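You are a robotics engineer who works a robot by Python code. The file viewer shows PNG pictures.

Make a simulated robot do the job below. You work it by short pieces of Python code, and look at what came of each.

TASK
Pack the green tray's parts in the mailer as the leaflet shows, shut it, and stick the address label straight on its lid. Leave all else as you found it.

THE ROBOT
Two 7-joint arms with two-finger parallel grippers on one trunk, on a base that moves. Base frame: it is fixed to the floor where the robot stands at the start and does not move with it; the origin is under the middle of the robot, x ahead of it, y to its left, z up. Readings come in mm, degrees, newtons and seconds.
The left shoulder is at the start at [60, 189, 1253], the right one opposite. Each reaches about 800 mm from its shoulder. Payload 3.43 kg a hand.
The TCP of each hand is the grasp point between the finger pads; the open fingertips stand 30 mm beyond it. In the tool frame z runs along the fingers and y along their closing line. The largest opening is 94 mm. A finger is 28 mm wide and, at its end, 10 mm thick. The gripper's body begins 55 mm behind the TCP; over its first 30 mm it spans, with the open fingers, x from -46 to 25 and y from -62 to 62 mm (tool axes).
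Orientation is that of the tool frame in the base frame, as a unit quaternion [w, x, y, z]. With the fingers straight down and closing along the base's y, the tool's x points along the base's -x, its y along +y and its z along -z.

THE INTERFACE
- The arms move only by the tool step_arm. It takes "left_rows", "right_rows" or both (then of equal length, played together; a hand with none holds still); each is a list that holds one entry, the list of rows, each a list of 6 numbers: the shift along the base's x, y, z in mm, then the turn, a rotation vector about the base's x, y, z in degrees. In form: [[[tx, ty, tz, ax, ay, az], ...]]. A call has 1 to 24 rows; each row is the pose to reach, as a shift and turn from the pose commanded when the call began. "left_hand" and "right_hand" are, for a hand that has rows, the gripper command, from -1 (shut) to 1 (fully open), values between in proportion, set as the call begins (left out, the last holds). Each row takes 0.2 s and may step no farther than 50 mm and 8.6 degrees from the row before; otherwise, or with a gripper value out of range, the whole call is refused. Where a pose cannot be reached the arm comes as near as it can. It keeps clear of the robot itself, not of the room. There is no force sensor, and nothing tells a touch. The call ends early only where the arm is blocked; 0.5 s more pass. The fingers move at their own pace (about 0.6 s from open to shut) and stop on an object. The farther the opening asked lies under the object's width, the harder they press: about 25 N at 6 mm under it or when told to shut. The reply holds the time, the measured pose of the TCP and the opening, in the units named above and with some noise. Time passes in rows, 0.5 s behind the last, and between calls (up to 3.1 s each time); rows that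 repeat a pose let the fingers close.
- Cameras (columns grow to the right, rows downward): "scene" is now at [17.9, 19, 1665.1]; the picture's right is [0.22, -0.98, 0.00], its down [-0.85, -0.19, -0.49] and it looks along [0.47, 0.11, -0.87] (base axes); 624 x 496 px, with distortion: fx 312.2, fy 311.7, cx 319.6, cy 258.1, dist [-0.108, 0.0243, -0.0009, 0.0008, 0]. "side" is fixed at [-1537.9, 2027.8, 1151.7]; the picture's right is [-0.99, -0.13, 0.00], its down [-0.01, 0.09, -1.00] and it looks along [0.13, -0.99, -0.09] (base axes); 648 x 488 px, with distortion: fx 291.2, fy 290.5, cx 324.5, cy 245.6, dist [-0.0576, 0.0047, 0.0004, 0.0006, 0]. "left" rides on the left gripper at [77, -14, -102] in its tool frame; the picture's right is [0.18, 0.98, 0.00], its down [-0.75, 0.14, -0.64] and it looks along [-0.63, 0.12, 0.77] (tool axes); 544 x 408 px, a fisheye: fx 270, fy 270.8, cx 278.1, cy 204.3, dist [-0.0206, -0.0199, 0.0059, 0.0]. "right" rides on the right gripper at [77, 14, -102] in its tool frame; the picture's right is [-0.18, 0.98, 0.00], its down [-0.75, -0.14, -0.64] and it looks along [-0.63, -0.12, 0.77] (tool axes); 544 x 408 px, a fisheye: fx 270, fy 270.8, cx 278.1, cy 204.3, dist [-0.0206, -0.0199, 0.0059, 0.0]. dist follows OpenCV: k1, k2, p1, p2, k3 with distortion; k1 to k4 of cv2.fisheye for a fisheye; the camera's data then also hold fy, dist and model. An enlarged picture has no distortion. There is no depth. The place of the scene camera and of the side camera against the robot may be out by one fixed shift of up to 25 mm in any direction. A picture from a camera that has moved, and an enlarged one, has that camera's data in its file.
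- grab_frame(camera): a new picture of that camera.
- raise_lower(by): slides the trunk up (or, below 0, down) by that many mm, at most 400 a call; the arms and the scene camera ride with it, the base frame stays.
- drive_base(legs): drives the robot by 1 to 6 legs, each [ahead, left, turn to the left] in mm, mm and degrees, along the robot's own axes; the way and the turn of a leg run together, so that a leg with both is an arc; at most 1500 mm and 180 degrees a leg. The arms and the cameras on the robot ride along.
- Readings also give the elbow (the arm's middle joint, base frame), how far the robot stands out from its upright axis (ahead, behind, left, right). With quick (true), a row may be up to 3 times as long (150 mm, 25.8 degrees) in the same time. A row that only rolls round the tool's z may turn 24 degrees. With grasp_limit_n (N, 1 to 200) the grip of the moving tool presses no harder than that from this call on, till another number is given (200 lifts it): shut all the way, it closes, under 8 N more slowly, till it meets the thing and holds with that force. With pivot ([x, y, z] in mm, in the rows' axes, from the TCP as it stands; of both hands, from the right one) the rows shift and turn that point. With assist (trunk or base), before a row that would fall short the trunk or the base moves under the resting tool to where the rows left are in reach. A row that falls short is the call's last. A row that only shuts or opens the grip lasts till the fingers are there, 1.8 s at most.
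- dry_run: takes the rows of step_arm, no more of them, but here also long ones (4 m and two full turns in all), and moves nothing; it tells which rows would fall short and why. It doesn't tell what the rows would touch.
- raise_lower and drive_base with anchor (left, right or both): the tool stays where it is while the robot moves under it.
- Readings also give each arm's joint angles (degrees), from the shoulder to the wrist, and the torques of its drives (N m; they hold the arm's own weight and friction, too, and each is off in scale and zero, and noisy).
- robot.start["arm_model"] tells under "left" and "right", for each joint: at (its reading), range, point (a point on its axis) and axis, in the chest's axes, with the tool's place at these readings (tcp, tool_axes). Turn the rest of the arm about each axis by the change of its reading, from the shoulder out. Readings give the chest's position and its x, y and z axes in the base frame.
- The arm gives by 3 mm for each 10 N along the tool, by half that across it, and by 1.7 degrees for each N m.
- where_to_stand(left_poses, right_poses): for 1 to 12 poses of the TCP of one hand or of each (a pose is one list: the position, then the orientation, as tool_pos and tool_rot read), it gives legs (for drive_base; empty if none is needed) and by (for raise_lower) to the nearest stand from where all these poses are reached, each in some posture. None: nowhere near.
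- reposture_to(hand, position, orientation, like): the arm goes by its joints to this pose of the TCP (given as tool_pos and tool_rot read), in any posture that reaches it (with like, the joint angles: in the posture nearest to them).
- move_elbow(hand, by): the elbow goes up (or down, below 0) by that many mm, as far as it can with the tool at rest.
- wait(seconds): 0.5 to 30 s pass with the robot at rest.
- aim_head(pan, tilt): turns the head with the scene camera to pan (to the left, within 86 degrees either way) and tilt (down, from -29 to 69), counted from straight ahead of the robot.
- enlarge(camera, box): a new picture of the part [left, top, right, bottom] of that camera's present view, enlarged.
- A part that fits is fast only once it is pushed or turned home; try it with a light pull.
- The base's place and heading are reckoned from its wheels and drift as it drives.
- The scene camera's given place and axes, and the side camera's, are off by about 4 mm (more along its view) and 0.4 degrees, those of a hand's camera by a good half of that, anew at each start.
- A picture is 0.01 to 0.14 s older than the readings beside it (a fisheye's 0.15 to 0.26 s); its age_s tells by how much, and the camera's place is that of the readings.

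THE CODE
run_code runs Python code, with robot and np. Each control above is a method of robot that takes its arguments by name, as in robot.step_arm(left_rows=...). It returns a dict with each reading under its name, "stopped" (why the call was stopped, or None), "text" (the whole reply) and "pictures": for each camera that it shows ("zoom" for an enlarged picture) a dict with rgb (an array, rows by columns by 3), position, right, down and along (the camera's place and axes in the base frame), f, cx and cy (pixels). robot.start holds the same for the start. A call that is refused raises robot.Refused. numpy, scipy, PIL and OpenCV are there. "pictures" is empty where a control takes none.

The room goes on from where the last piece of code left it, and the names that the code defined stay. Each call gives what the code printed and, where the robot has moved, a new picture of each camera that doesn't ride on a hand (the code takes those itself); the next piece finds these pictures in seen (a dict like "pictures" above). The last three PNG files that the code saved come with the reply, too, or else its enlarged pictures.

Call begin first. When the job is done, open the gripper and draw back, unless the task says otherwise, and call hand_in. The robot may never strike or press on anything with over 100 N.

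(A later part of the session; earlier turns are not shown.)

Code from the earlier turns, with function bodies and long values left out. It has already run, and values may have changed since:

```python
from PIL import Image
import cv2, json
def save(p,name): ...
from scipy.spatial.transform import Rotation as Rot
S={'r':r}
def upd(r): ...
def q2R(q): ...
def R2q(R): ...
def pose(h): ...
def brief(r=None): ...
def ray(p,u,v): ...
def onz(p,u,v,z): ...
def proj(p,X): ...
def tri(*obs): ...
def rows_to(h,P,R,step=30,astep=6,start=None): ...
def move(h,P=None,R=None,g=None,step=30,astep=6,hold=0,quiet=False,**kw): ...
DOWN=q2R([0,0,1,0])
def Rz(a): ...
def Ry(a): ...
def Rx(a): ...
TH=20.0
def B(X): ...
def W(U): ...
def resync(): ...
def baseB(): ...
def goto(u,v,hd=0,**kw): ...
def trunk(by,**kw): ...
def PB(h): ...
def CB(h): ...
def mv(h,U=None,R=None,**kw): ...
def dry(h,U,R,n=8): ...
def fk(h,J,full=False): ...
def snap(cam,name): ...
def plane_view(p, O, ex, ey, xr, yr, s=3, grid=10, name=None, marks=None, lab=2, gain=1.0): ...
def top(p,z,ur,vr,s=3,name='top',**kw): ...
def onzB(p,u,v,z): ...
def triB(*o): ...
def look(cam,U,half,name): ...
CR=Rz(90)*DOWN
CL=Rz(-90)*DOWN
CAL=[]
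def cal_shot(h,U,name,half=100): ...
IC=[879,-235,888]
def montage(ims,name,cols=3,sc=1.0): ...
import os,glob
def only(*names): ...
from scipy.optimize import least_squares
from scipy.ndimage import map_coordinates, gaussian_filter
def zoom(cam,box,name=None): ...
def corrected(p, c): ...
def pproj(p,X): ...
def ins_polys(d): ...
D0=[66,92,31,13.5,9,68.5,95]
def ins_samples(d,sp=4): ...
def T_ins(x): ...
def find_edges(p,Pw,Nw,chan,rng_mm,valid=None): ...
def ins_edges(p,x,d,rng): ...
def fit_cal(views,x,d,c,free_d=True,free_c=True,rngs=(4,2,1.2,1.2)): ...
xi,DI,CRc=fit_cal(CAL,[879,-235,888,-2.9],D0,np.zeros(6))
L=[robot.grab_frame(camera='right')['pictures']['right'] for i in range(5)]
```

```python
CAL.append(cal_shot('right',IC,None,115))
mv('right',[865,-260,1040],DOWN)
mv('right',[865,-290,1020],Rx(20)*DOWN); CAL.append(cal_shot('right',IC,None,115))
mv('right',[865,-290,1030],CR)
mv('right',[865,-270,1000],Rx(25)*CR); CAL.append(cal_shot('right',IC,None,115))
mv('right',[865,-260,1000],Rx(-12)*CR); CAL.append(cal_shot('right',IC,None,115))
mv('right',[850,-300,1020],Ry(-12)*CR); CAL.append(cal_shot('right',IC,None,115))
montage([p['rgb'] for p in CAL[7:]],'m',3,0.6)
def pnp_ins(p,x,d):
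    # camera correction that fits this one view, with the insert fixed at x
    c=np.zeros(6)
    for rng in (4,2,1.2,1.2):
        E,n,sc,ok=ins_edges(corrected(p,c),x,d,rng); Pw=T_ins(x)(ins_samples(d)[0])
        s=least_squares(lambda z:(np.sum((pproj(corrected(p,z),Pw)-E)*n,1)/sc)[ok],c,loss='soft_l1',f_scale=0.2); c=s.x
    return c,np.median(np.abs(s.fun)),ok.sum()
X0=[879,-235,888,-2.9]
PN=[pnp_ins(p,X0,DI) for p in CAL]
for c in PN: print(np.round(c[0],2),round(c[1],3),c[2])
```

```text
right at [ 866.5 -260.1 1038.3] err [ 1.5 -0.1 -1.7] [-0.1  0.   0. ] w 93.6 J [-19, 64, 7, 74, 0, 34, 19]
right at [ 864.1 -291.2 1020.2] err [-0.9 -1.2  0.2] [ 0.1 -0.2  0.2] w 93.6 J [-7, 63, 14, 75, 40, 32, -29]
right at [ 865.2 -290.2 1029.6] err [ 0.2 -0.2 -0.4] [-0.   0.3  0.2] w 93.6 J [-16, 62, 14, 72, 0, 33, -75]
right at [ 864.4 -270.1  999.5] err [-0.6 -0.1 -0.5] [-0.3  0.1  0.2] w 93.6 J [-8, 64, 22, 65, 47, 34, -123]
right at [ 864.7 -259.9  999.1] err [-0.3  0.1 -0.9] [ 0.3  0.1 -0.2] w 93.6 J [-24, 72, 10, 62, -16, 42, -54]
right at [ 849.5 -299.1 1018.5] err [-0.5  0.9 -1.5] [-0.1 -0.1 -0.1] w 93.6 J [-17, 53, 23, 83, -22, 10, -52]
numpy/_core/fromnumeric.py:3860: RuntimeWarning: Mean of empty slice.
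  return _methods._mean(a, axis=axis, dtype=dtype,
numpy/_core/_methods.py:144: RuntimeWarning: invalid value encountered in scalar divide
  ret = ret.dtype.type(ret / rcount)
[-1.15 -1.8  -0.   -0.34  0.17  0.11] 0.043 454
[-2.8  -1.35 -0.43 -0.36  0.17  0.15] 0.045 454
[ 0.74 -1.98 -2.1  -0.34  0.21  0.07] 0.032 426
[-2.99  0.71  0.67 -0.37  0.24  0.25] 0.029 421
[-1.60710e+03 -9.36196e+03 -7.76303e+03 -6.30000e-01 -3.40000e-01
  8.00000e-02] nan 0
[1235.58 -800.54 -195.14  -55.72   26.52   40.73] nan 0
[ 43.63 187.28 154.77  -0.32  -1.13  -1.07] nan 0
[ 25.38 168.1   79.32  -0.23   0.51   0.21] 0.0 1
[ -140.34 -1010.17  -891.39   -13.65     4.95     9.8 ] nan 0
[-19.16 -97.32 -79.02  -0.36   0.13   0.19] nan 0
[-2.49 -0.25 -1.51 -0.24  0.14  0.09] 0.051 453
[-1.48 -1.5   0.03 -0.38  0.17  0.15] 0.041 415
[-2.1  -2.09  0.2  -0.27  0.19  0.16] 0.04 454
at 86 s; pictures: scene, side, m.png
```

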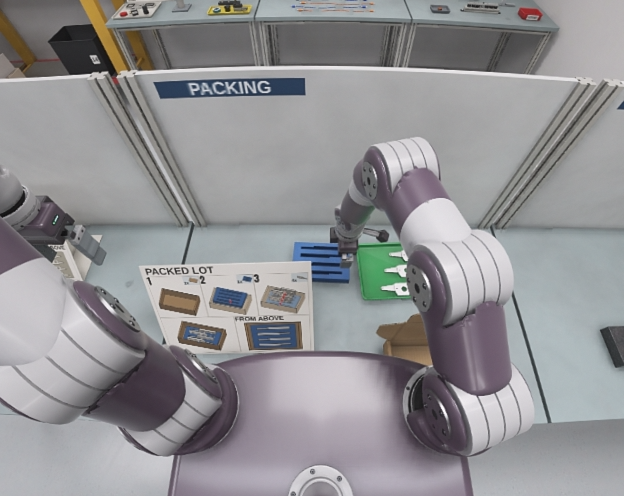

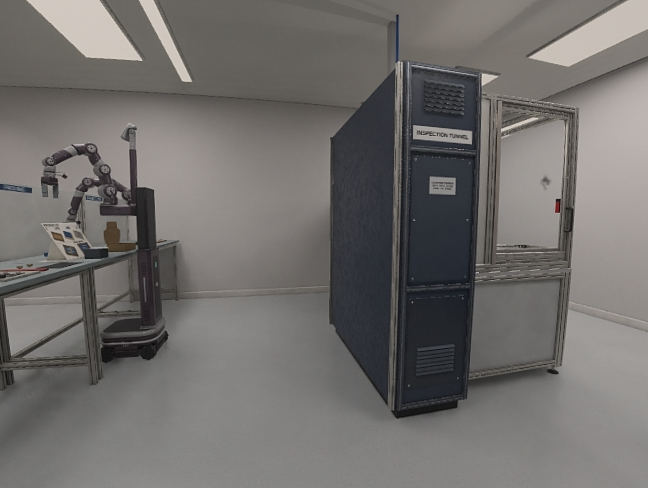

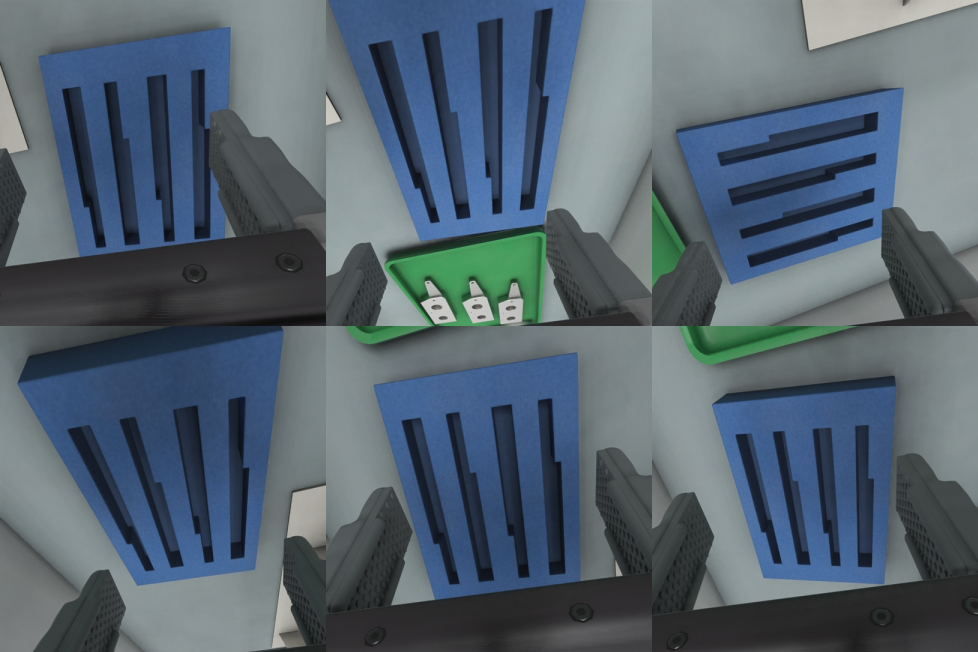

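```python
def coarse_ins(p,x,d,R=10,yaws=(0,),st=1.0):
    P,N,K=ins_samples(d); im=p['rgb'].astype(float); chan=gaussian_filter(im[...,2]-im[...,0],1)
    best=(-1e9,None)
    for dy in yaws:
      for du in np.arange(-R,R+.1,st):
        for dv in np.arange(-R,R+.1,st):
            xx=np.array(x,float);xx[0]+=du;xx[1]+=dv;xx[3]+=dy;T=T_ins(xx)
            a=pproj(p,T(P+1.2*N));b=pproj(p,T(P-1.2*N))
            s=np.sum(map_coordinates(chan,a.T[::-1],order=1,mode='nearest')-map_coordinates(chan,b.T[::-1],order=1,mode='nearest'))
            if s>best[0]: best=(s,xx)
    return best[1]
def fit_ins(p,x,d=None,R=8,yaws=(0,),six=True,verbose=False):
    d=DI if d is None else d
    x=coarse_ins(p,x,d,R,yaws); x=np.r_[x[:4],x[4:] if len(x)>4 else [0,0]] if six else x[:4]
    P=ins_samples(d)[0]
    for rng in (2.5,1.5,1.2):
        E,n,sc,ok=ins_edges(p,x,d,rng)
        s=least_squares(lambda z:(np.sum((pproj(p,T_ins(z)(P))-E)*n,1)/sc)[ok],x,loss='soft_l1',f_scale=0.2); x=s.x
    if verbose: print('insert',np.round(x,2),'med',round(np.median(np.abs(s.fun)),3),'n',ok.sum())
    return x
def camT(p):
    M=np.stack([p['right'],p['down'],p['along']],1); return np.array(p['position']),Rot.from_matrix(M)
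def insT(x): return W(x[:3]),Rz(TH)*Rz(x[3])*Rot.from_rotvec([x[4],x[5],0],degrees=True)
def handeye(views,xs,x0):
    rel=[]
    for p,x in zip(views,xs):
        pc,Rc=camT(p);pi,Ri=insT(x); rel.append((Rc.inv().apply(pi-pc),Rc.inv()*Ri))
    def res(z):
        pi,Ri=insT(z[:6]);o=[]
        for p,(t,Rr) in zip(views,rel):
            pc,Rc=camT(corrected(p,z[6:])); o.append(np.r_[B(pc+Rc.apply(t)-pi)/0.5,B((Rc*Rr*Ri.inv()).as_rotvec(degrees=True))/0.1])
        return np.concatenate(o+[z[6:]/np.array([3,3,3,.3,.3,.3]),z[4:6]/0.2])
    s=least_squares(res,np.r_[x0,np.zeros(6)])
    print('insert',np.round(s.x[:6],2),'c',np.round(s.x[6:],2))
    print(np.round(s.fun[:6*len(views)].reshape(-1,6)*[.5,.5,.5,.1,.1,.1],2))
    print('sd',np.round(np.sqrt(np.diag(np.linalg.inv(s.jac.T@s.jac))),2))
    return s.x[:6],s.x[6:]
np.set_printoptions(suppress=True,linewidth=160)
XS=[fit_ins(p,[877,-233,888,-2.9],verbose=True) for p in CAL]
xi,CRc=handeye(CAL,XS,[877,-233,888,-2.9,0,0])
```

```text
insert [ 878.79 -235.16  888.28   -2.92   -0.37   -0.15] med 0.043 n 454
insert [ 877.03 -234.61  887.74   -2.89   -0.39   -0.17] med 0.045 n 454
insert [ 879.89 -232.95  887.19   -2.98   -0.18   -0.36] med 0.032 n 426
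insert [ 875.95 -235.22  887.17   -2.86   -0.5     0.09] med 0.028 n 421
insert [ 874.68 -232.12  888.29   -2.71   -0.2     0.08] med 0.047 n 442
insert [ 875.24 -230.67  887.33   -2.89    0.13    0.28] med 0.037 n 454
insert [ 875.2  -229.9   889.34   -2.88    0.31    0.28] med 0.035 n 435
insert [ 876.17 -227.53  888.96   -2.83    0.34    0.41] med 0.034 n 382
insert [ 874.98 -230.05  887.88   -3.02    0.36    0.25] med 0.038 n 412
insert [ 872.89 -233.04  888.46   -2.75   -0.41    0.3 ] med 0.042 n 443
insert [ 877.23 -233.95  887.14   -2.97   -0.25   -0.11] med 0.051 n 453
insert [ 878.3  -235.09  888.16   -2.86   -0.41   -0.17] med 0.041 n 415
insert [ 877.87 -234.46  888.54   -2.97   -0.3    -0.21] med 0.039 n 454
insert [ 876.82 -231.9   889.94   -2.79   -0.03    0.02] c [ 0.34  1.97 -0.12 -0.27  0.27  0.1 ]
[[ 0.72 -0.27  0.39 -0.03  0.06 -0.04]
 [-0.8  -0.06 -0.24 -0.05  0.03 -0.01]
 [ 0.31  0.48 -1.12 -0.06 -0.01 -0.1 ]
 [ 0.32 -0.46 -0.75 -0.09  0.01  0.03]
 [ 0.74  0.91  0.1   0.04 -0.24  0.17]
 [ 1.3   0.   -0.85  0.1  -0.12  0.  ]
 [-0.47 -0.81  1.34  0.04  0.03  0.01]
 [ 0.44  1.27  0.38  0.07  0.15  0.  ]
 [-0.85 -0.2   0.37  0.08  0.05 -0.06]
 [-1.1  -0.7   0.61 -0.15 -0.04  0.02]
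 [-0.55 -0.24 -0.2   0.09  0.03  0.  ]
 [ 0.47 -0.18 -0.42 -0.07  0.05 -0.02]
 [-0.52  0.26  0.39  0.01 -0.01 -0.02]]
sd [0.15 0.15 0.66 0.11 0.03 0.03 0.27 0.46 0.51 0.03 0.07 0.08]
at 86 s; pictures: none, as the robot has not moved
```

```python
CC={'right':CRc,'left':np.zeros(6),'scene':np.zeros(6)}
def cz(p): return corrected(p,CC[p.get('cam','right')])
def lookc(cam,U,half,name=None):
    p=cz(look(cam,U,half,None))
    if name: save(p,name+'.png')
    return p
def gw(w): return float(np.clip(w/47-1,-1,1))
def grip(h,w,n=3,**kw):
    r=upd(robot.step_arm(**{h+'_rows':[[[0.]*6]*n],h+'_hand':gw(w)},**kw)); print(h,'width',r[h+'_gripper_width'],r['stopped']); return r
def settle(h,U,R,n=2,tol=0.35):
    # trims the command until the measured pose is the wanted one
    for i in range(n):
        p,Rm=PB(h); e=np.array(U)-p; ea=(R*Rm.inv()).as_rotvec(degrees=True)
        if np.linalg.norm(e)<tol and np.linalg.norm(ea)<0.15: break
        if np.linalg.norm(e)>6: print('large error',e); break
        c,Rc=CB(h); move(h,W(c+e),Rz(TH)*Rot.from_rotvec(ea,degrees=True)*Rc,quiet=True)
    p,Rm=PB(h); print(h,'settled',np.round(p,1),np.round(p-U,1),np.round((Rm*R.inv()).as_rotvec(degrees=True),2))
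def draw(p,polys,name,col=(255,0,255),up=1,closed=True,im=None):
    im=p['rgb'].copy() if im is None else im
    if up!=1: im=cv2.resize(im,None,fx=up,fy=up,interpolation=cv2.INTER_CUBIC)
    for P in polys:
        q=(pproj(p,W(np.array(P,float)))+0.5)*up-0.5; cv2.polylines(im,[np.round(q*16).astype(np.int32)],closed,col,1,cv2.LINE_AA,4)
    if name: Image.fromarray(im).save(name+'.png')
    return im
def tips(h,w=None,zz=30):
    p,R=PB(h); w=S['r'][h+'_gripper_width'] if w is None else w
    return [p+R.apply([[14,s*w/2,zz],[-14,s*w/2,zz],[-14,s*(w/2+10),zz],[14,s*(w/2+10),zz]]) for s in(1,-1)]
def ins_w(x,dz=0):
    T=T_ins(x); return [B(T(np.array([[a,b,dz] for a,b in poly]))) for poly in ins_polys(DI)]
RI=Rz(xi[3])*CR
mv('right',[xi[0],xi[1],975],RI,g=gw(21))
mv('right',[xi[0],xi[1],935],RI,step=15); settle('right',[xi[0],xi[1],935],RI)
upd(robot.wait(seconds=0.5))
p=lookc('right',[xi[0],xi[1],890],130); x1=fit_ins(p,xi,R=3,verbose=True)
p2=lookc('right',[xi[0],xi[1]-14,897],50)
draw(p2,tips('right')+ins_w(x1),'a',up=1.5)
q=cz(dict(CAL[10],cam='right')); 
plane_view(q,B(T_ins(XS[10])(np.array([0,-DI[1],0])))*1,Rz(xi[3]).apply([1,0,0]),[0,0,1],(-80,80),(10,-40),s=5,name='b',grid=5)
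brief()
```

```text
right at [ 878.3 -231.7  973.7] err [ 1.5  0.2 -1.3] [-0.1  0.2  0.2] w 21.0 J [-22, 79, 6, 58, 0, 37, -66]
right at [ 876.9 -233.4  934.1] err [ 0.  -1.5 -0.9] [0.  0.2 0.2] w 21.0 J [-22, 86, 5, 52, 0, 37, -66]
right settled [ 877.1 -231.6  934.5] [ 0.3  0.3 -0.5] [-0.19 -0.13 -0.22]
insert [ 875.45 -232.16  890.07   -2.77    0.07    0.18] med 0.042 n 270
left [ 528.3  431.7 1324.8] z [-0.002 -0.002 -1.   ] y [-0.341  0.94  -0.002] w 94.0 J [48.5, 11.2, 7.3, 106.5, 0.0, 55.0, -48.5]
right [903.4  82.3 934.5] z [ 0.003 -0.002 -1.   ] y [-0.956 -0.292 -0.002] w 21.0 J [-21.8, 85.8, 5.2, 52.2, -0.2, 36.5, -65.4]
stopped None t 89.5 base [403.0, -95.1, 19.6] chest [402.9, -95.3, 1361.9]
at 90 s; pictures: scene, side, a.png, b.png
```

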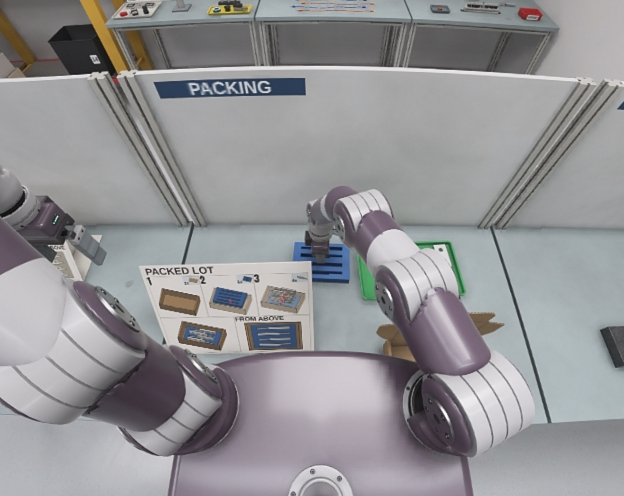

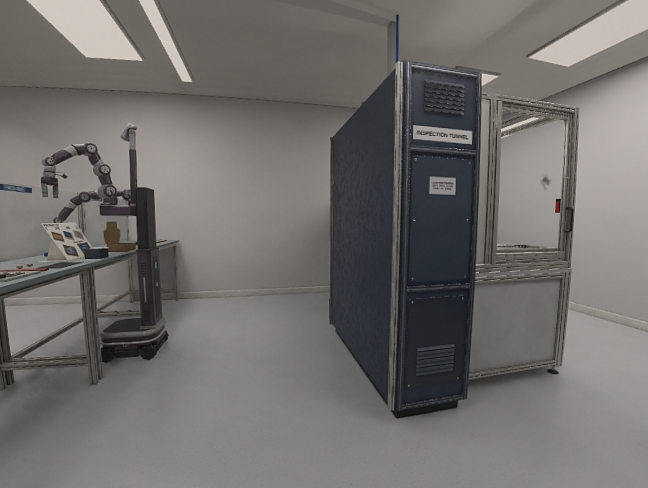

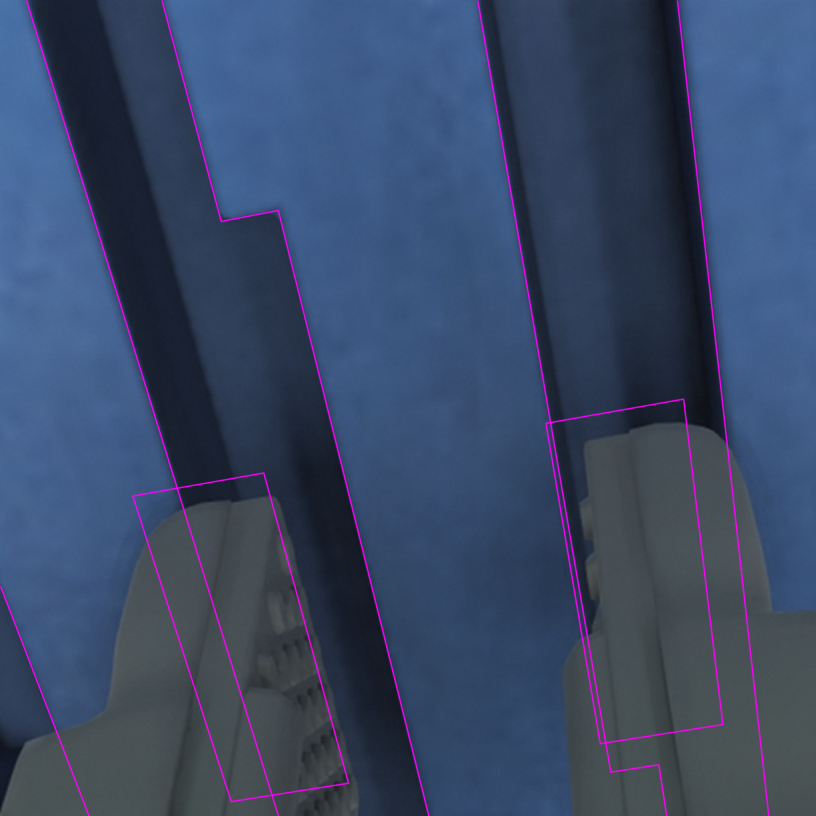

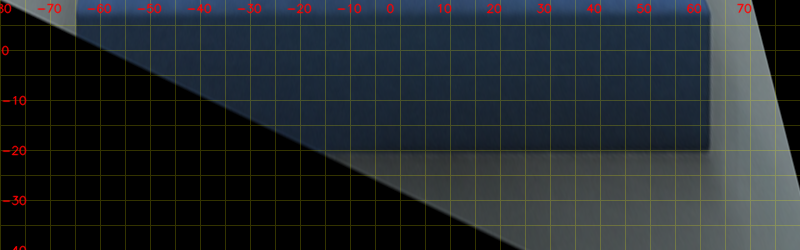

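```python
def toolview(p,h,x,yr,zr,s=8,name='tv',**kw):
    P,R=p['tool']; P=B(P); R=Rz(-TH)*R
    return plane_view(p,P+R.apply([x,0,0]),R.apply([0,1,0]),R.apply([0,0,1]),yr,zr,s=s,name=name,grid=5,**kw)
P,R=PB('right')
p3=lookc('right',P+R.apply([14,0,0]),90)
toolview(p3,'right',13,(-50,50),(45,-50),name='a',gain=1.8)
toolview(p2,'right',13,(-30,30),(40,5),s=14,name='b',gain=1.8)
```

```text
at 90 s; pictures: a.png, b.png
```

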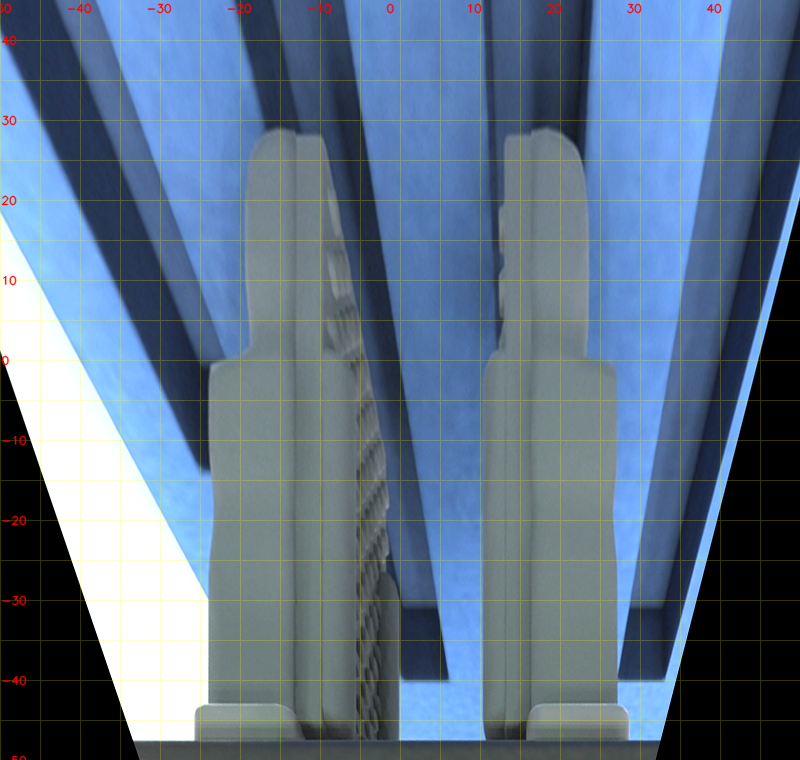

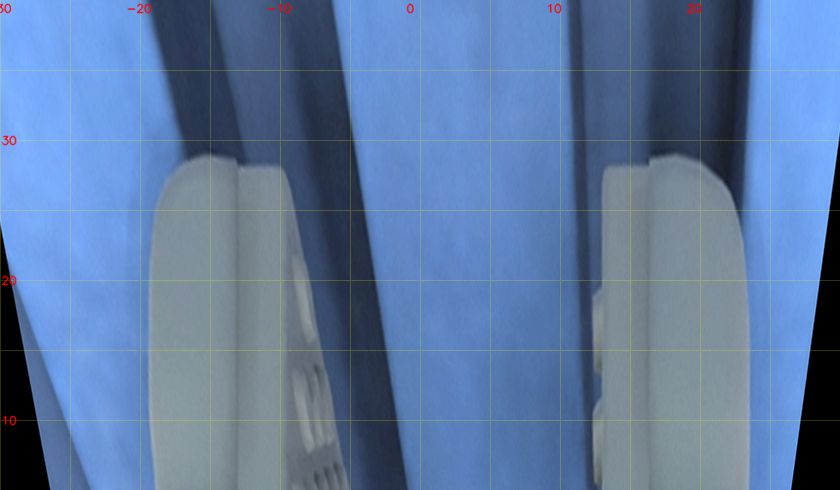

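```python
grip('right',20,n=5)
mv('right',CB('right')[0]+[0,0,-10],step=5)
upd(robot.wait(seconds=0.5))
p=lookc('right',[xi[0],xi[1],890],130); x1=fit_ins(p,xi,R=3,verbose=True)
P,R=PB('right'); print('finger centre',P+R.apply([0,1.6,30]))
e=x1[0]-(P+R.apply([0,1.6,30]))[0]; print(e)
mv('right',CB('right')[0]+[e,0,-20],step=4)
upd(robot.wait(seconds=0.5))
p=lookc('right',[xi[0],xi[1],890],130,'a'); x1=fit_ins(p,xi,R=3,verbose=True)
```

```text
right width 19.8 None
right at [ 877.1 -230.9  925.8] err [ 0.4 -0.1 -0.5] [-0.  -0.  -0.1] w 19.8 J [-22, 88, 5, 50, 0, 37, -66]
insert [ 875.36 -232.15  889.59   -2.86   -0.04    0.16] med 0.043 n 254
finger centre [ 875.62099162 -230.62837318  895.99705135]
-0.25761193703010576
right at [ 875.1 -230.3  905.5] err [-1.3  0.6 -0.8] [-0.  -0.  -0.1] w 19.8 J [-22, 93, 4, 46, 0, 38, -66]
insert [ 876.5  -231.81  890.02   -2.92    0.02    0.12] med 0.028 n 215
at 94 s; pictures: scene, side, a.png
```

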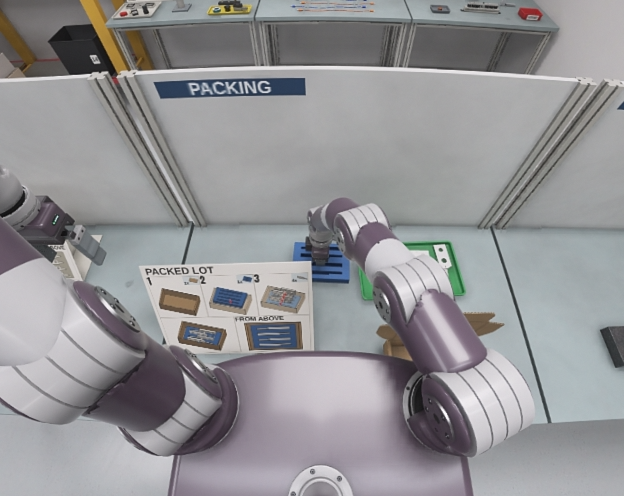

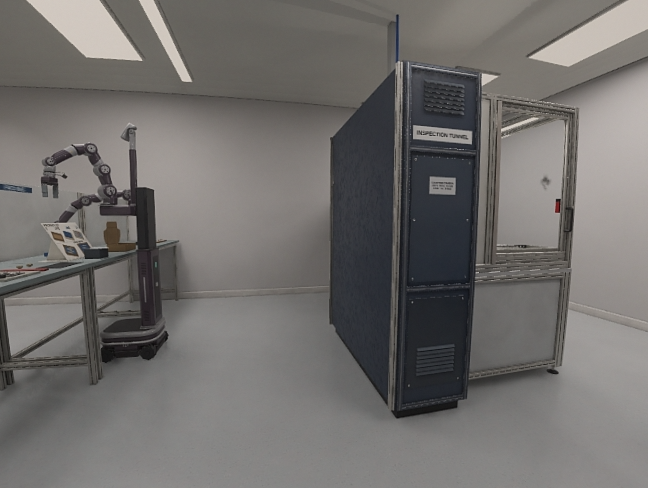

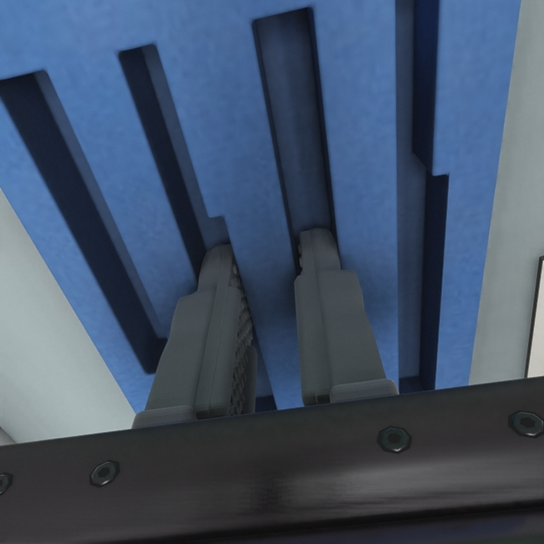

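```python
P,R=PB('right')
p3=lookc('right',P+R.apply([14,0,0]),90); a=toolview(p3,'right',13,(-40,40),(45,-50),s=6,name='t',gain=1.8)
grip('right',0,n=7,grasp_limit_n=15)
mv('right',CB('right')[0]+[0,0,40],step=8)
upd(robot.wait(seconds=0.5))
p=lookc('right',[xi[0],xi[1],930],130); x1=fit_ins(p,xi+[0,0,40,0,0,0],R=4,verbose=True)
P,R=PB('right')
p3=lookc('right',P+R.apply([14,0,0]),90); b=toolview(p3,'right',13,(-40,40),(45,-50),s=6,name='t',gain=1.8)
os.remove('t.png'); montage([a,b],'m',2)
```

```text
right width 16.9 None
right at [ 876.5 -232.   946. ] err [ 0.1 -1.1 -0.3] [-0.  -0.  -0.1] w 16.9 J [-22, 83, 6, 54, 0, 36, -66]
insert [ 876.48 -232.56  929.15   -3.02   -0.02    0.18] med 0.033 n 214
at 98 s; pictures: scene, side, m.png
```

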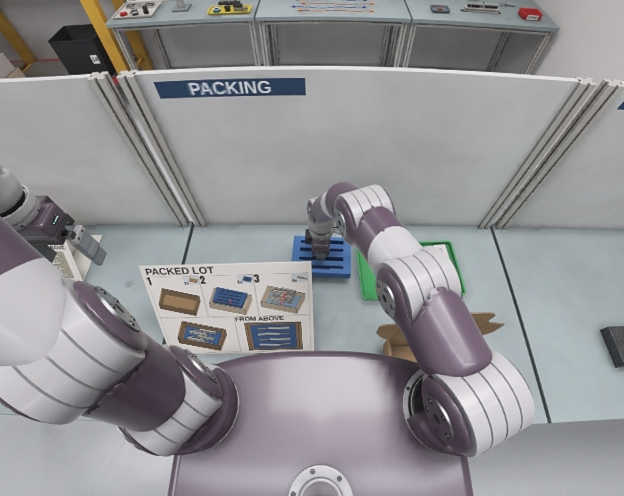

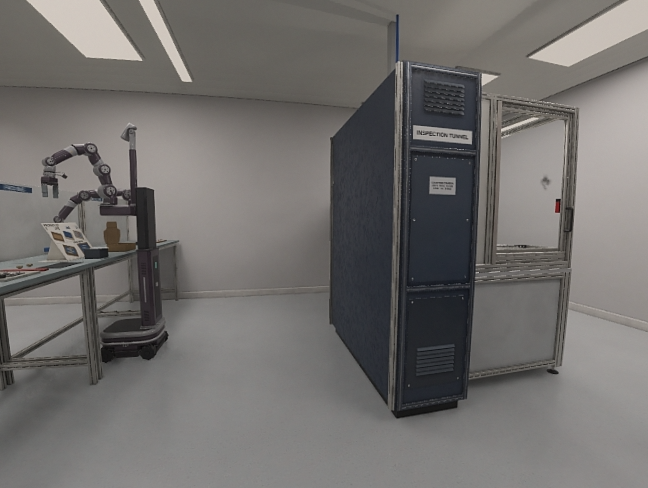

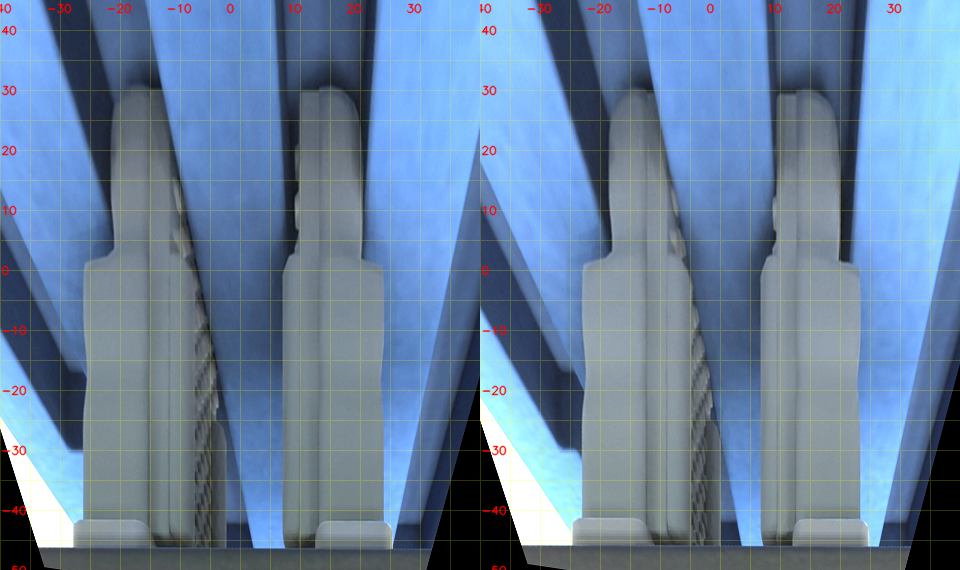

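```python
rel=[]
for p in CAL:
    P,R=p['tool']; pc,Rc=camT(p); rel.append(np.r_[R.inv().apply(pc-P),(R.inv()*Rc).as_rotvec(degrees=True)])
rel=np.array(rel); print(np.round(rel,2)); print(rel.mean(0),rel.std(0))
mv('right',[870,-300,1000],CR,step=15)
mv('right',[850,-370,1100],CR,step=20)
mv('right',[830,-400,1240],CR,step=20)
mv('right',[730,-400,1260],CR,step=20)
goto(100,-340)
r=upd(robot.aim_head(pan=-15,tilt=60))
```

```text
[[  76.52   14.38 -102.39  -28.92  -34.92   96.1 ]
 [  75.91   14.9  -101.19  -28.86  -34.92   96.07]
 [  76.05   14.17 -101.77  -28.96  -34.88   96.14]
 [  76.35   14.84 -101.94  -28.85  -34.79   96.09]
 [  76.32   16.07 -101.71  -29.18  -34.96   95.88]
 [  77.46   14.81 -101.35  -29.14  -34.99   95.98]
 [  76.73   14.07 -103.92  -28.87  -35.02   95.92]
 [  78.54   14.57 -102.32  -28.9   -34.93   96.1 ]
 [  76.39   13.33 -102.16  -28.74  -34.97   95.97]
 [  78.19   14.66 -101.9   -28.92  -34.78   96.04]
 [  76.38   14.61 -101.7   -28.94  -34.96   95.92]
 [  76.51   13.38 -102.2   -28.85  -34.78   96.07]
 [  76.61   14.53 -102.88  -28.99  -34.76   96.02]]
[  76.76528568   14.48564304 -102.1103384   -28.93342704  -34.89736752   96.02335803] [0.77076182 0.66748852 0.67659167 0.11445259 0.0859805  0.07918567]
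right at [ 870.4 -301.5  996.1] err [ 0.4 -1.5 -3.9] [ 0.   0.2 -0. ] w 16.9 J [-14, 68, 12, 69, 0, 31, -76]
right at [ 849.3 -369.6 1098.3] err [-0.7  0.4 -1.7] [ 0.1  0.1 -0. ] w 16.9 J [-6, 48, 14, 86, 0, 32, -84]
right at [ 829.7 -400.4 1239.3] err [-0.3 -0.4 -0.7] [ 0.1  0.1 -0. ] w 16.9 J [-2, 29, 10, 94, 0, 47, -88]
right at [ 731.2 -401.3 1258.1] err [ 1.2 -1.3 -1.9] [ 0.   0.2 -0. ] w 16.9 J [-3, 10, 14, 116, 0, 40, -87]
base [  93.4 -341.5   -0.7] stopped None out [433.0, 248.0, 518.0, 275.0]
at 109 s; pictures: scene, side
```

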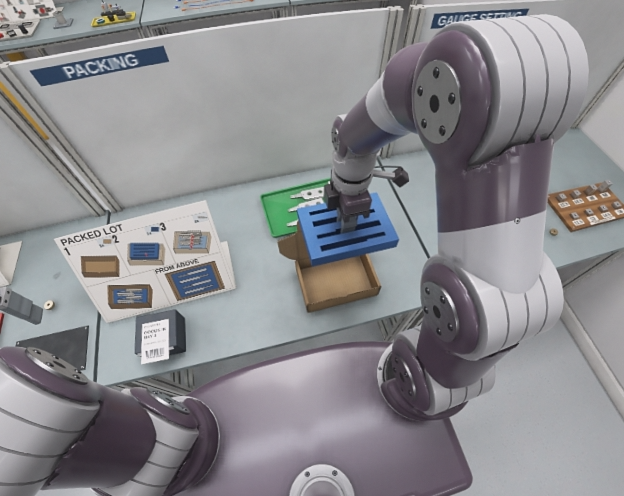

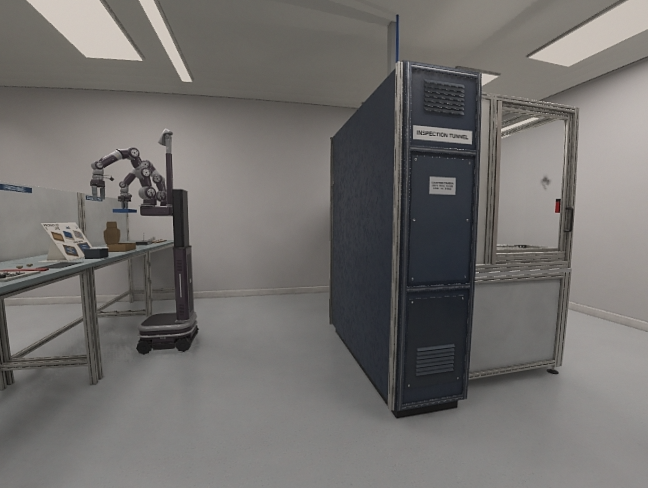

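```python
Rn=Rot.from_rotvec(rel.mean(0)[3:],degrees=True); Mn=Rn.as_matrix()
Fm=np.diag([1,-1,1.]); Ml=Fm@Mn@np.diag([-1,1,1.])
print(np.round(Mn.T,3),np.round(Ml.T,3))
NOM={'right':(np.array([76.8,14.4,-102.1]),Rn),'left':(np.array([76.8,-14.4,-102.1]),Rot.from_matrix(Ml))}
def zoom(cam,box,name=None):
    r=robot.enlarge(camera=cam,box=[float(b) for b in box]); p=r['pictures']['zoom']
    if name: save(p,name+'.png')
    p['cam']=cam
    if cam in('left','right'):
        pc,Rc=camT(p); t,Rr=NOM[cam]; Rt=Rc*Rr.inv(); p['tool']=(pc-Rt.apply(t),Rt); p['read']=pose(cam)
    return p
def toolB(p): return B(p['tool'][0]),Rz(-TH)*p['tool'][1]
mv('right',[490,-400,1120],CR,step=25)
upd(robot.wait(seconds=0.5))
P,R=PB('right')
p=lookc('right',P+[0,0,-17],130); x1=fit_ins(p,np.r_[P+[0,0,-17],0,0,0],R=4,verbose=True); print('tool',toolB(p)[0])
ps=lookc('scene',x1[:3],60); x2=fit_ins(ps,x1,R=14,verbose=True)
pb=lookc('scene',[528,-525,924],65,'a')
top(pb,924,(430,620),(-660,-390),name='b')
ph=cz(zoom('right',[150,0,400,100])); top(ph,924,(430,620),(-660,-390),name='c')
```

```text
[[-0.184  0.983  0.001]
 [-0.754 -0.141 -0.642]
 [-0.631 -0.118  0.767]] [[ 0.184  0.983 -0.001]
 [-0.754  0.141 -0.642]
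 [-0.631  0.118  0.767]]
right at [ 491.8 -398.3 1119.6] err [ 1.8  1.7 -0.4] [0.3 0.1 0. ] w 16.9 J [-22, 31, 23, 105, 1, 21, -70]
insert [ 490.96 -399.99 1105.83   -0.     -0.01    0.28] med 0.038 n 221
tool [ 491.14512906 -398.07491614 1121.38090445]
insert [ 484.73 -401.84 1111.06   -0.1     0.15    0.26] med 0.034 n 322
at 111 s; pictures: scene, side, a.png, b.png, c.png
```

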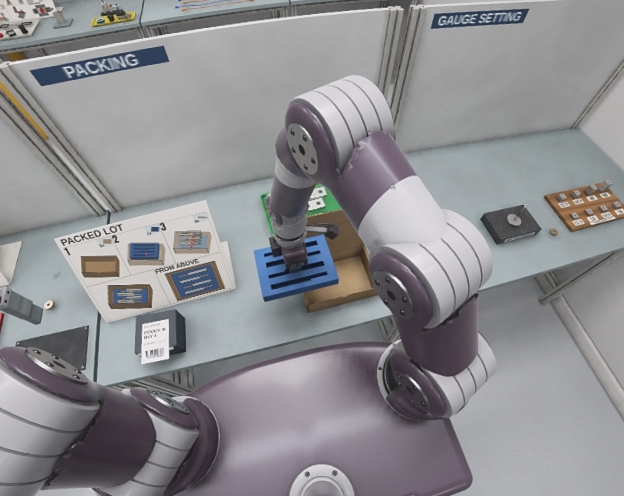

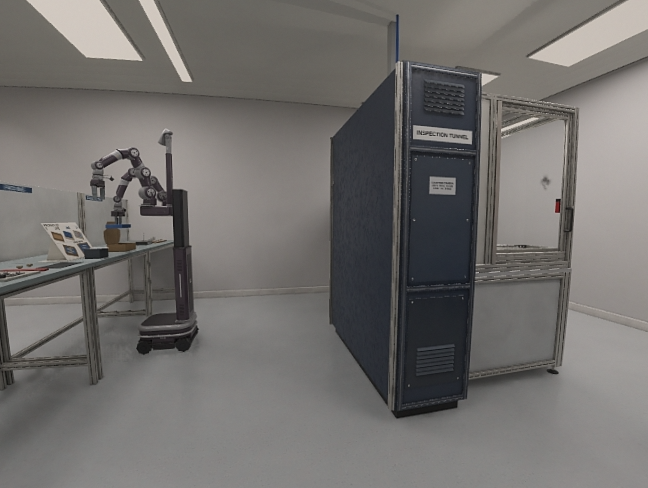

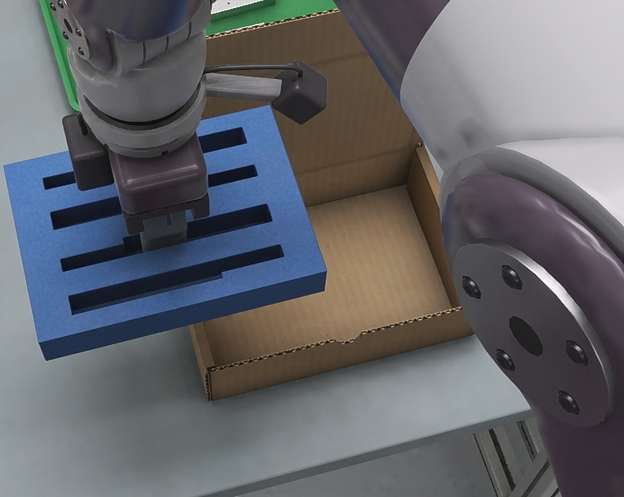

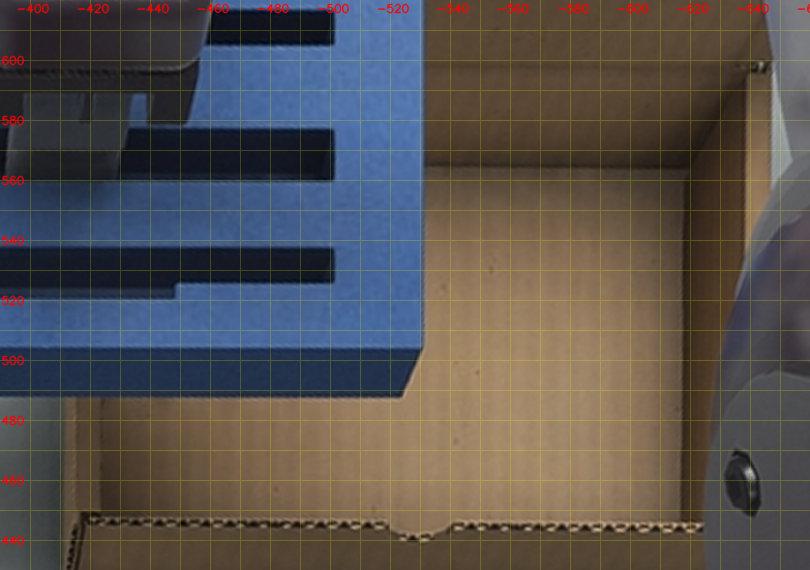

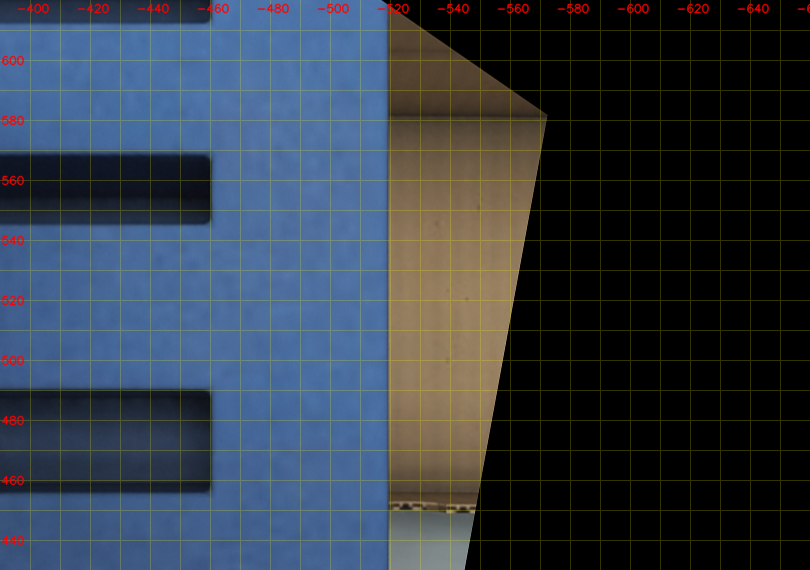

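```python
SCS=W([6.2,1.9,-5.2])
def cz(p):
    c=p.get('cam','right')
    if c=='scene': return dict(p,position=np.array(p['position'])+SCS)
    return corrected(p,CC[c])
RB=Rz(-0.3)*CR
mv('right',[510,-524.5,1100],RB,step=25)
mv('right',[526,-524.5,978],RB,step=15)
upd(robot.wait(seconds=0.5))
P,R=PB('right')
p=lookc('right',P+[0,0,-17],130); x1=fit_ins(p,np.r_[P+[0,0,-17],0,0,0],R=4,verbose=True)
pb=lookc('scene',[528,-525,924],65,'a')
ph=cz(zoom('right',[60,0,480,260],'b'))
```

```text
right at [ 511.9 -524.9 1101.2] err [ 1.9 -0.4  1.2] [0.  0.  0.1] w 16.9 J [-2, 33, 25, 104, 0, 18, -89]
right at [ 527.7 -523.5  977.5] err [ 1.7  1.  -0.5] [ 0.1  0.1 -0.2] w 16.9 J [-2, 54, 28, 88, 0, 10, -89]
insert [ 525.73 -525.52  961.86   -0.48   -0.09    0.22] med 0.036 n 209
at 116 s; pictures: scene, side, a.png, b.png
```

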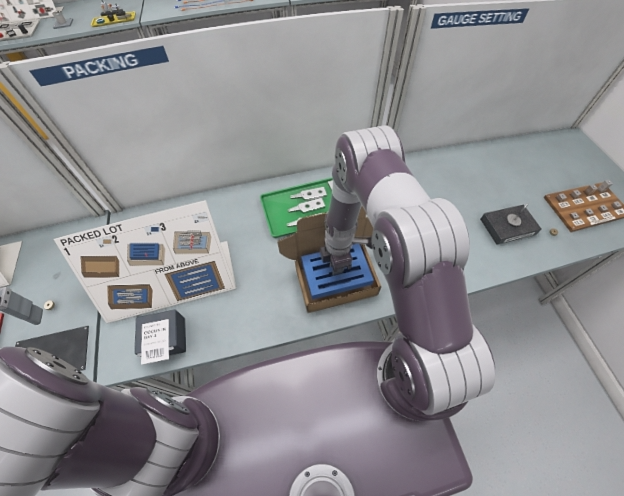

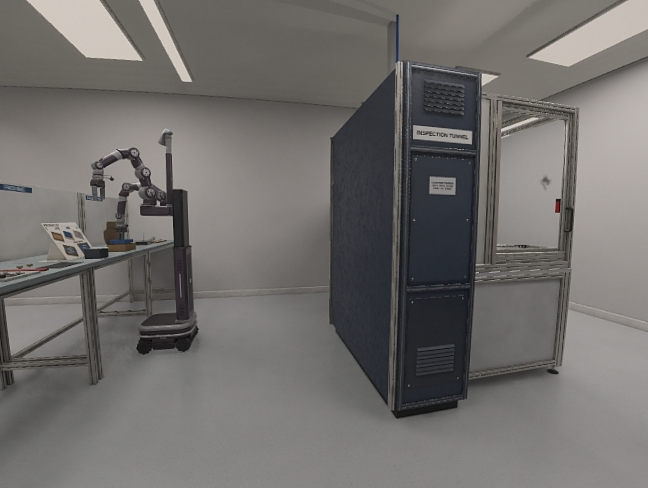

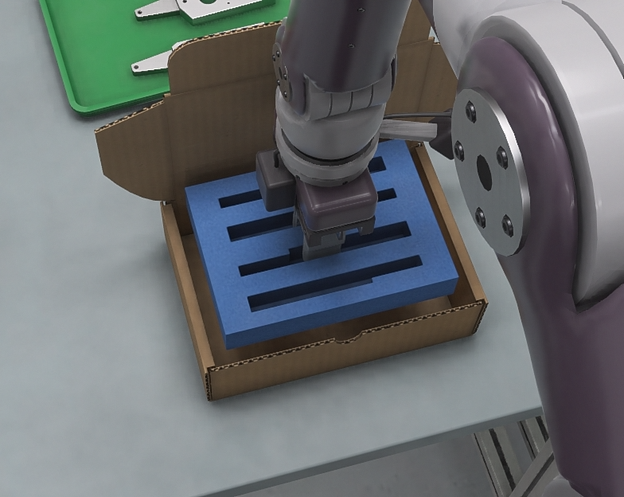

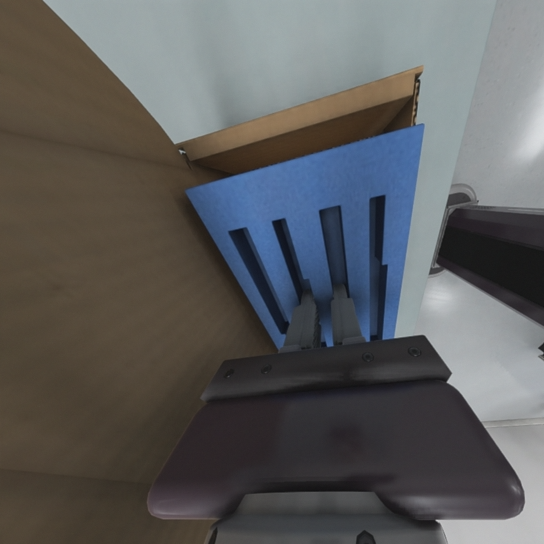

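```python
print([onzB(ph,*q,924) for q in [(190,161),(413,92),(423,67),(176,145)]])
mv('right',CB('right')[0]+[3,0,-42],step=8)
upd(robot.wait(seconds=0.5))
P,R=PB('right')
ph=cz(zoom('right',[60,0,480,260])); x1=fit_ins(ph,np.r_[P+[0,0,-16],0,0,0],R=4,verbose=True)
top(ph,924,(430,620),(-660,-500),name='b',s=4,marks=[[(q[1],q[0]) for q in ins_w(x1)[0]]])
```

```text
[array([ 600.2, -635.9,  924. ]), array([ 451.5, -635.5,  924. ]), array([ 447.4, -642.8,  924. ]), array([ 603.9, -644. ,  924. ])]
right at [ 531.7 -524.9  937.4] err [ 2.7 -0.4  1.4] [ 0.  0. -0.] w 16.9 J [-2, 62, 28, 81, 0, 9, -89]
insert [ 529.88 -525.04  921.85   -0.51   -0.09    0.51] med 0.054 n 210
at 118 s; pictures: scene, side, b.png
```

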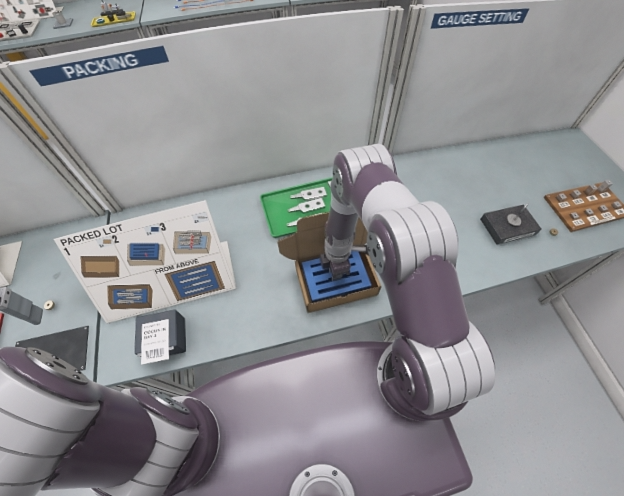

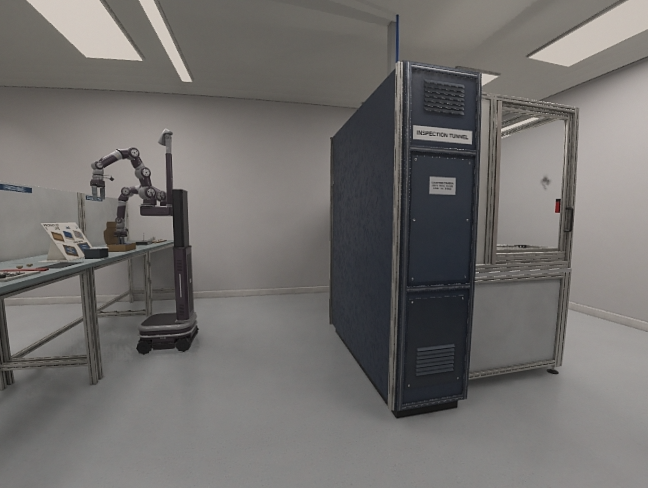

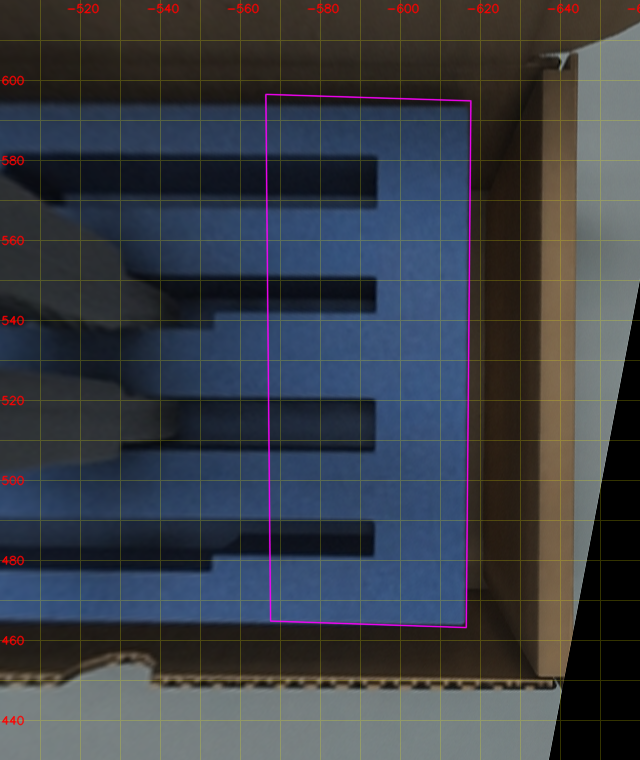

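```python
mv('right',CB('right')[0]+[0,-3.5,-22],step=6)
mv('right',CB('right')[0]+[0,0,-6.5],step=2)
upd(robot.wait(seconds=0.5))
P,R=PB('right')
ph=cz(zoom('right',[60,0,480,260])); x1=fit_ins(ph,np.r_[P+[0,0,-16],0,0,0],R=4,verbose=True); print(toolB(ph)[0])
grip('right',20.3,n=5)
ph=cz(zoom('right',[60,0,480,260])); x1=fit_ins(ph,np.r_[P+[0,0,-16],0,0,0],R=4,verbose=True); print(toolB(ph)[0])
mv('right',CB('right')[0]+[0,0,30],step=6)
mv('right',CB('right')[0]+[-15,0,70],step=20)
grip('right',94,n=4)
p=lookc('right',x1[:3],130,'a'); x1=fit_ins(p,x1,R=4,verbose=True)
```

```text
right at [ 530.  -527.6  914.4] err [1.  0.4 0.4] [ 0.1  0.1 -0. ] w 16.9 J [-1, 66, 28, 78, 1, 8, -90]
right at [ 530.3 -525.8  908.1] err [1.3 2.2 0.6] [ 0.2 -0.  -0. ] w 16.9 J [-1, 67, 27, 77, 2, 8, -91]
insert [ 530.14 -529.07  893.88   -0.45    0.14    0.28] med 0.082 n 240
[ 530.13689117 -527.23435187  909.32833554]
right width 20.8 None
insert [ 532.12 -528.48  893.11   -0.45    0.17    0.27] med 0.088 n 234
[ 531.80153089 -526.71609179  907.80891153]
right at [ 532.3 -527.1  936.5] err [ 3.3  0.9 -1. ] [ 0.3  0.  -0. ] w 20.8 J [-1, 62, 28, 81, 1, 9, -91]
right at [ 514.6 -526.9 1007. ] err [ 0.6  1.1 -0.5] [ 0.2 -0.  -0. ] w 20.8 J [-1, 47, 30, 93, 1, 10, -90]
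right width 93.4 None
insert [ 529.12 -528.39  894.24   -0.48    0.05    0.09] med 0.064 n 398
at 126 s; pictures: scene, side, a.png
```

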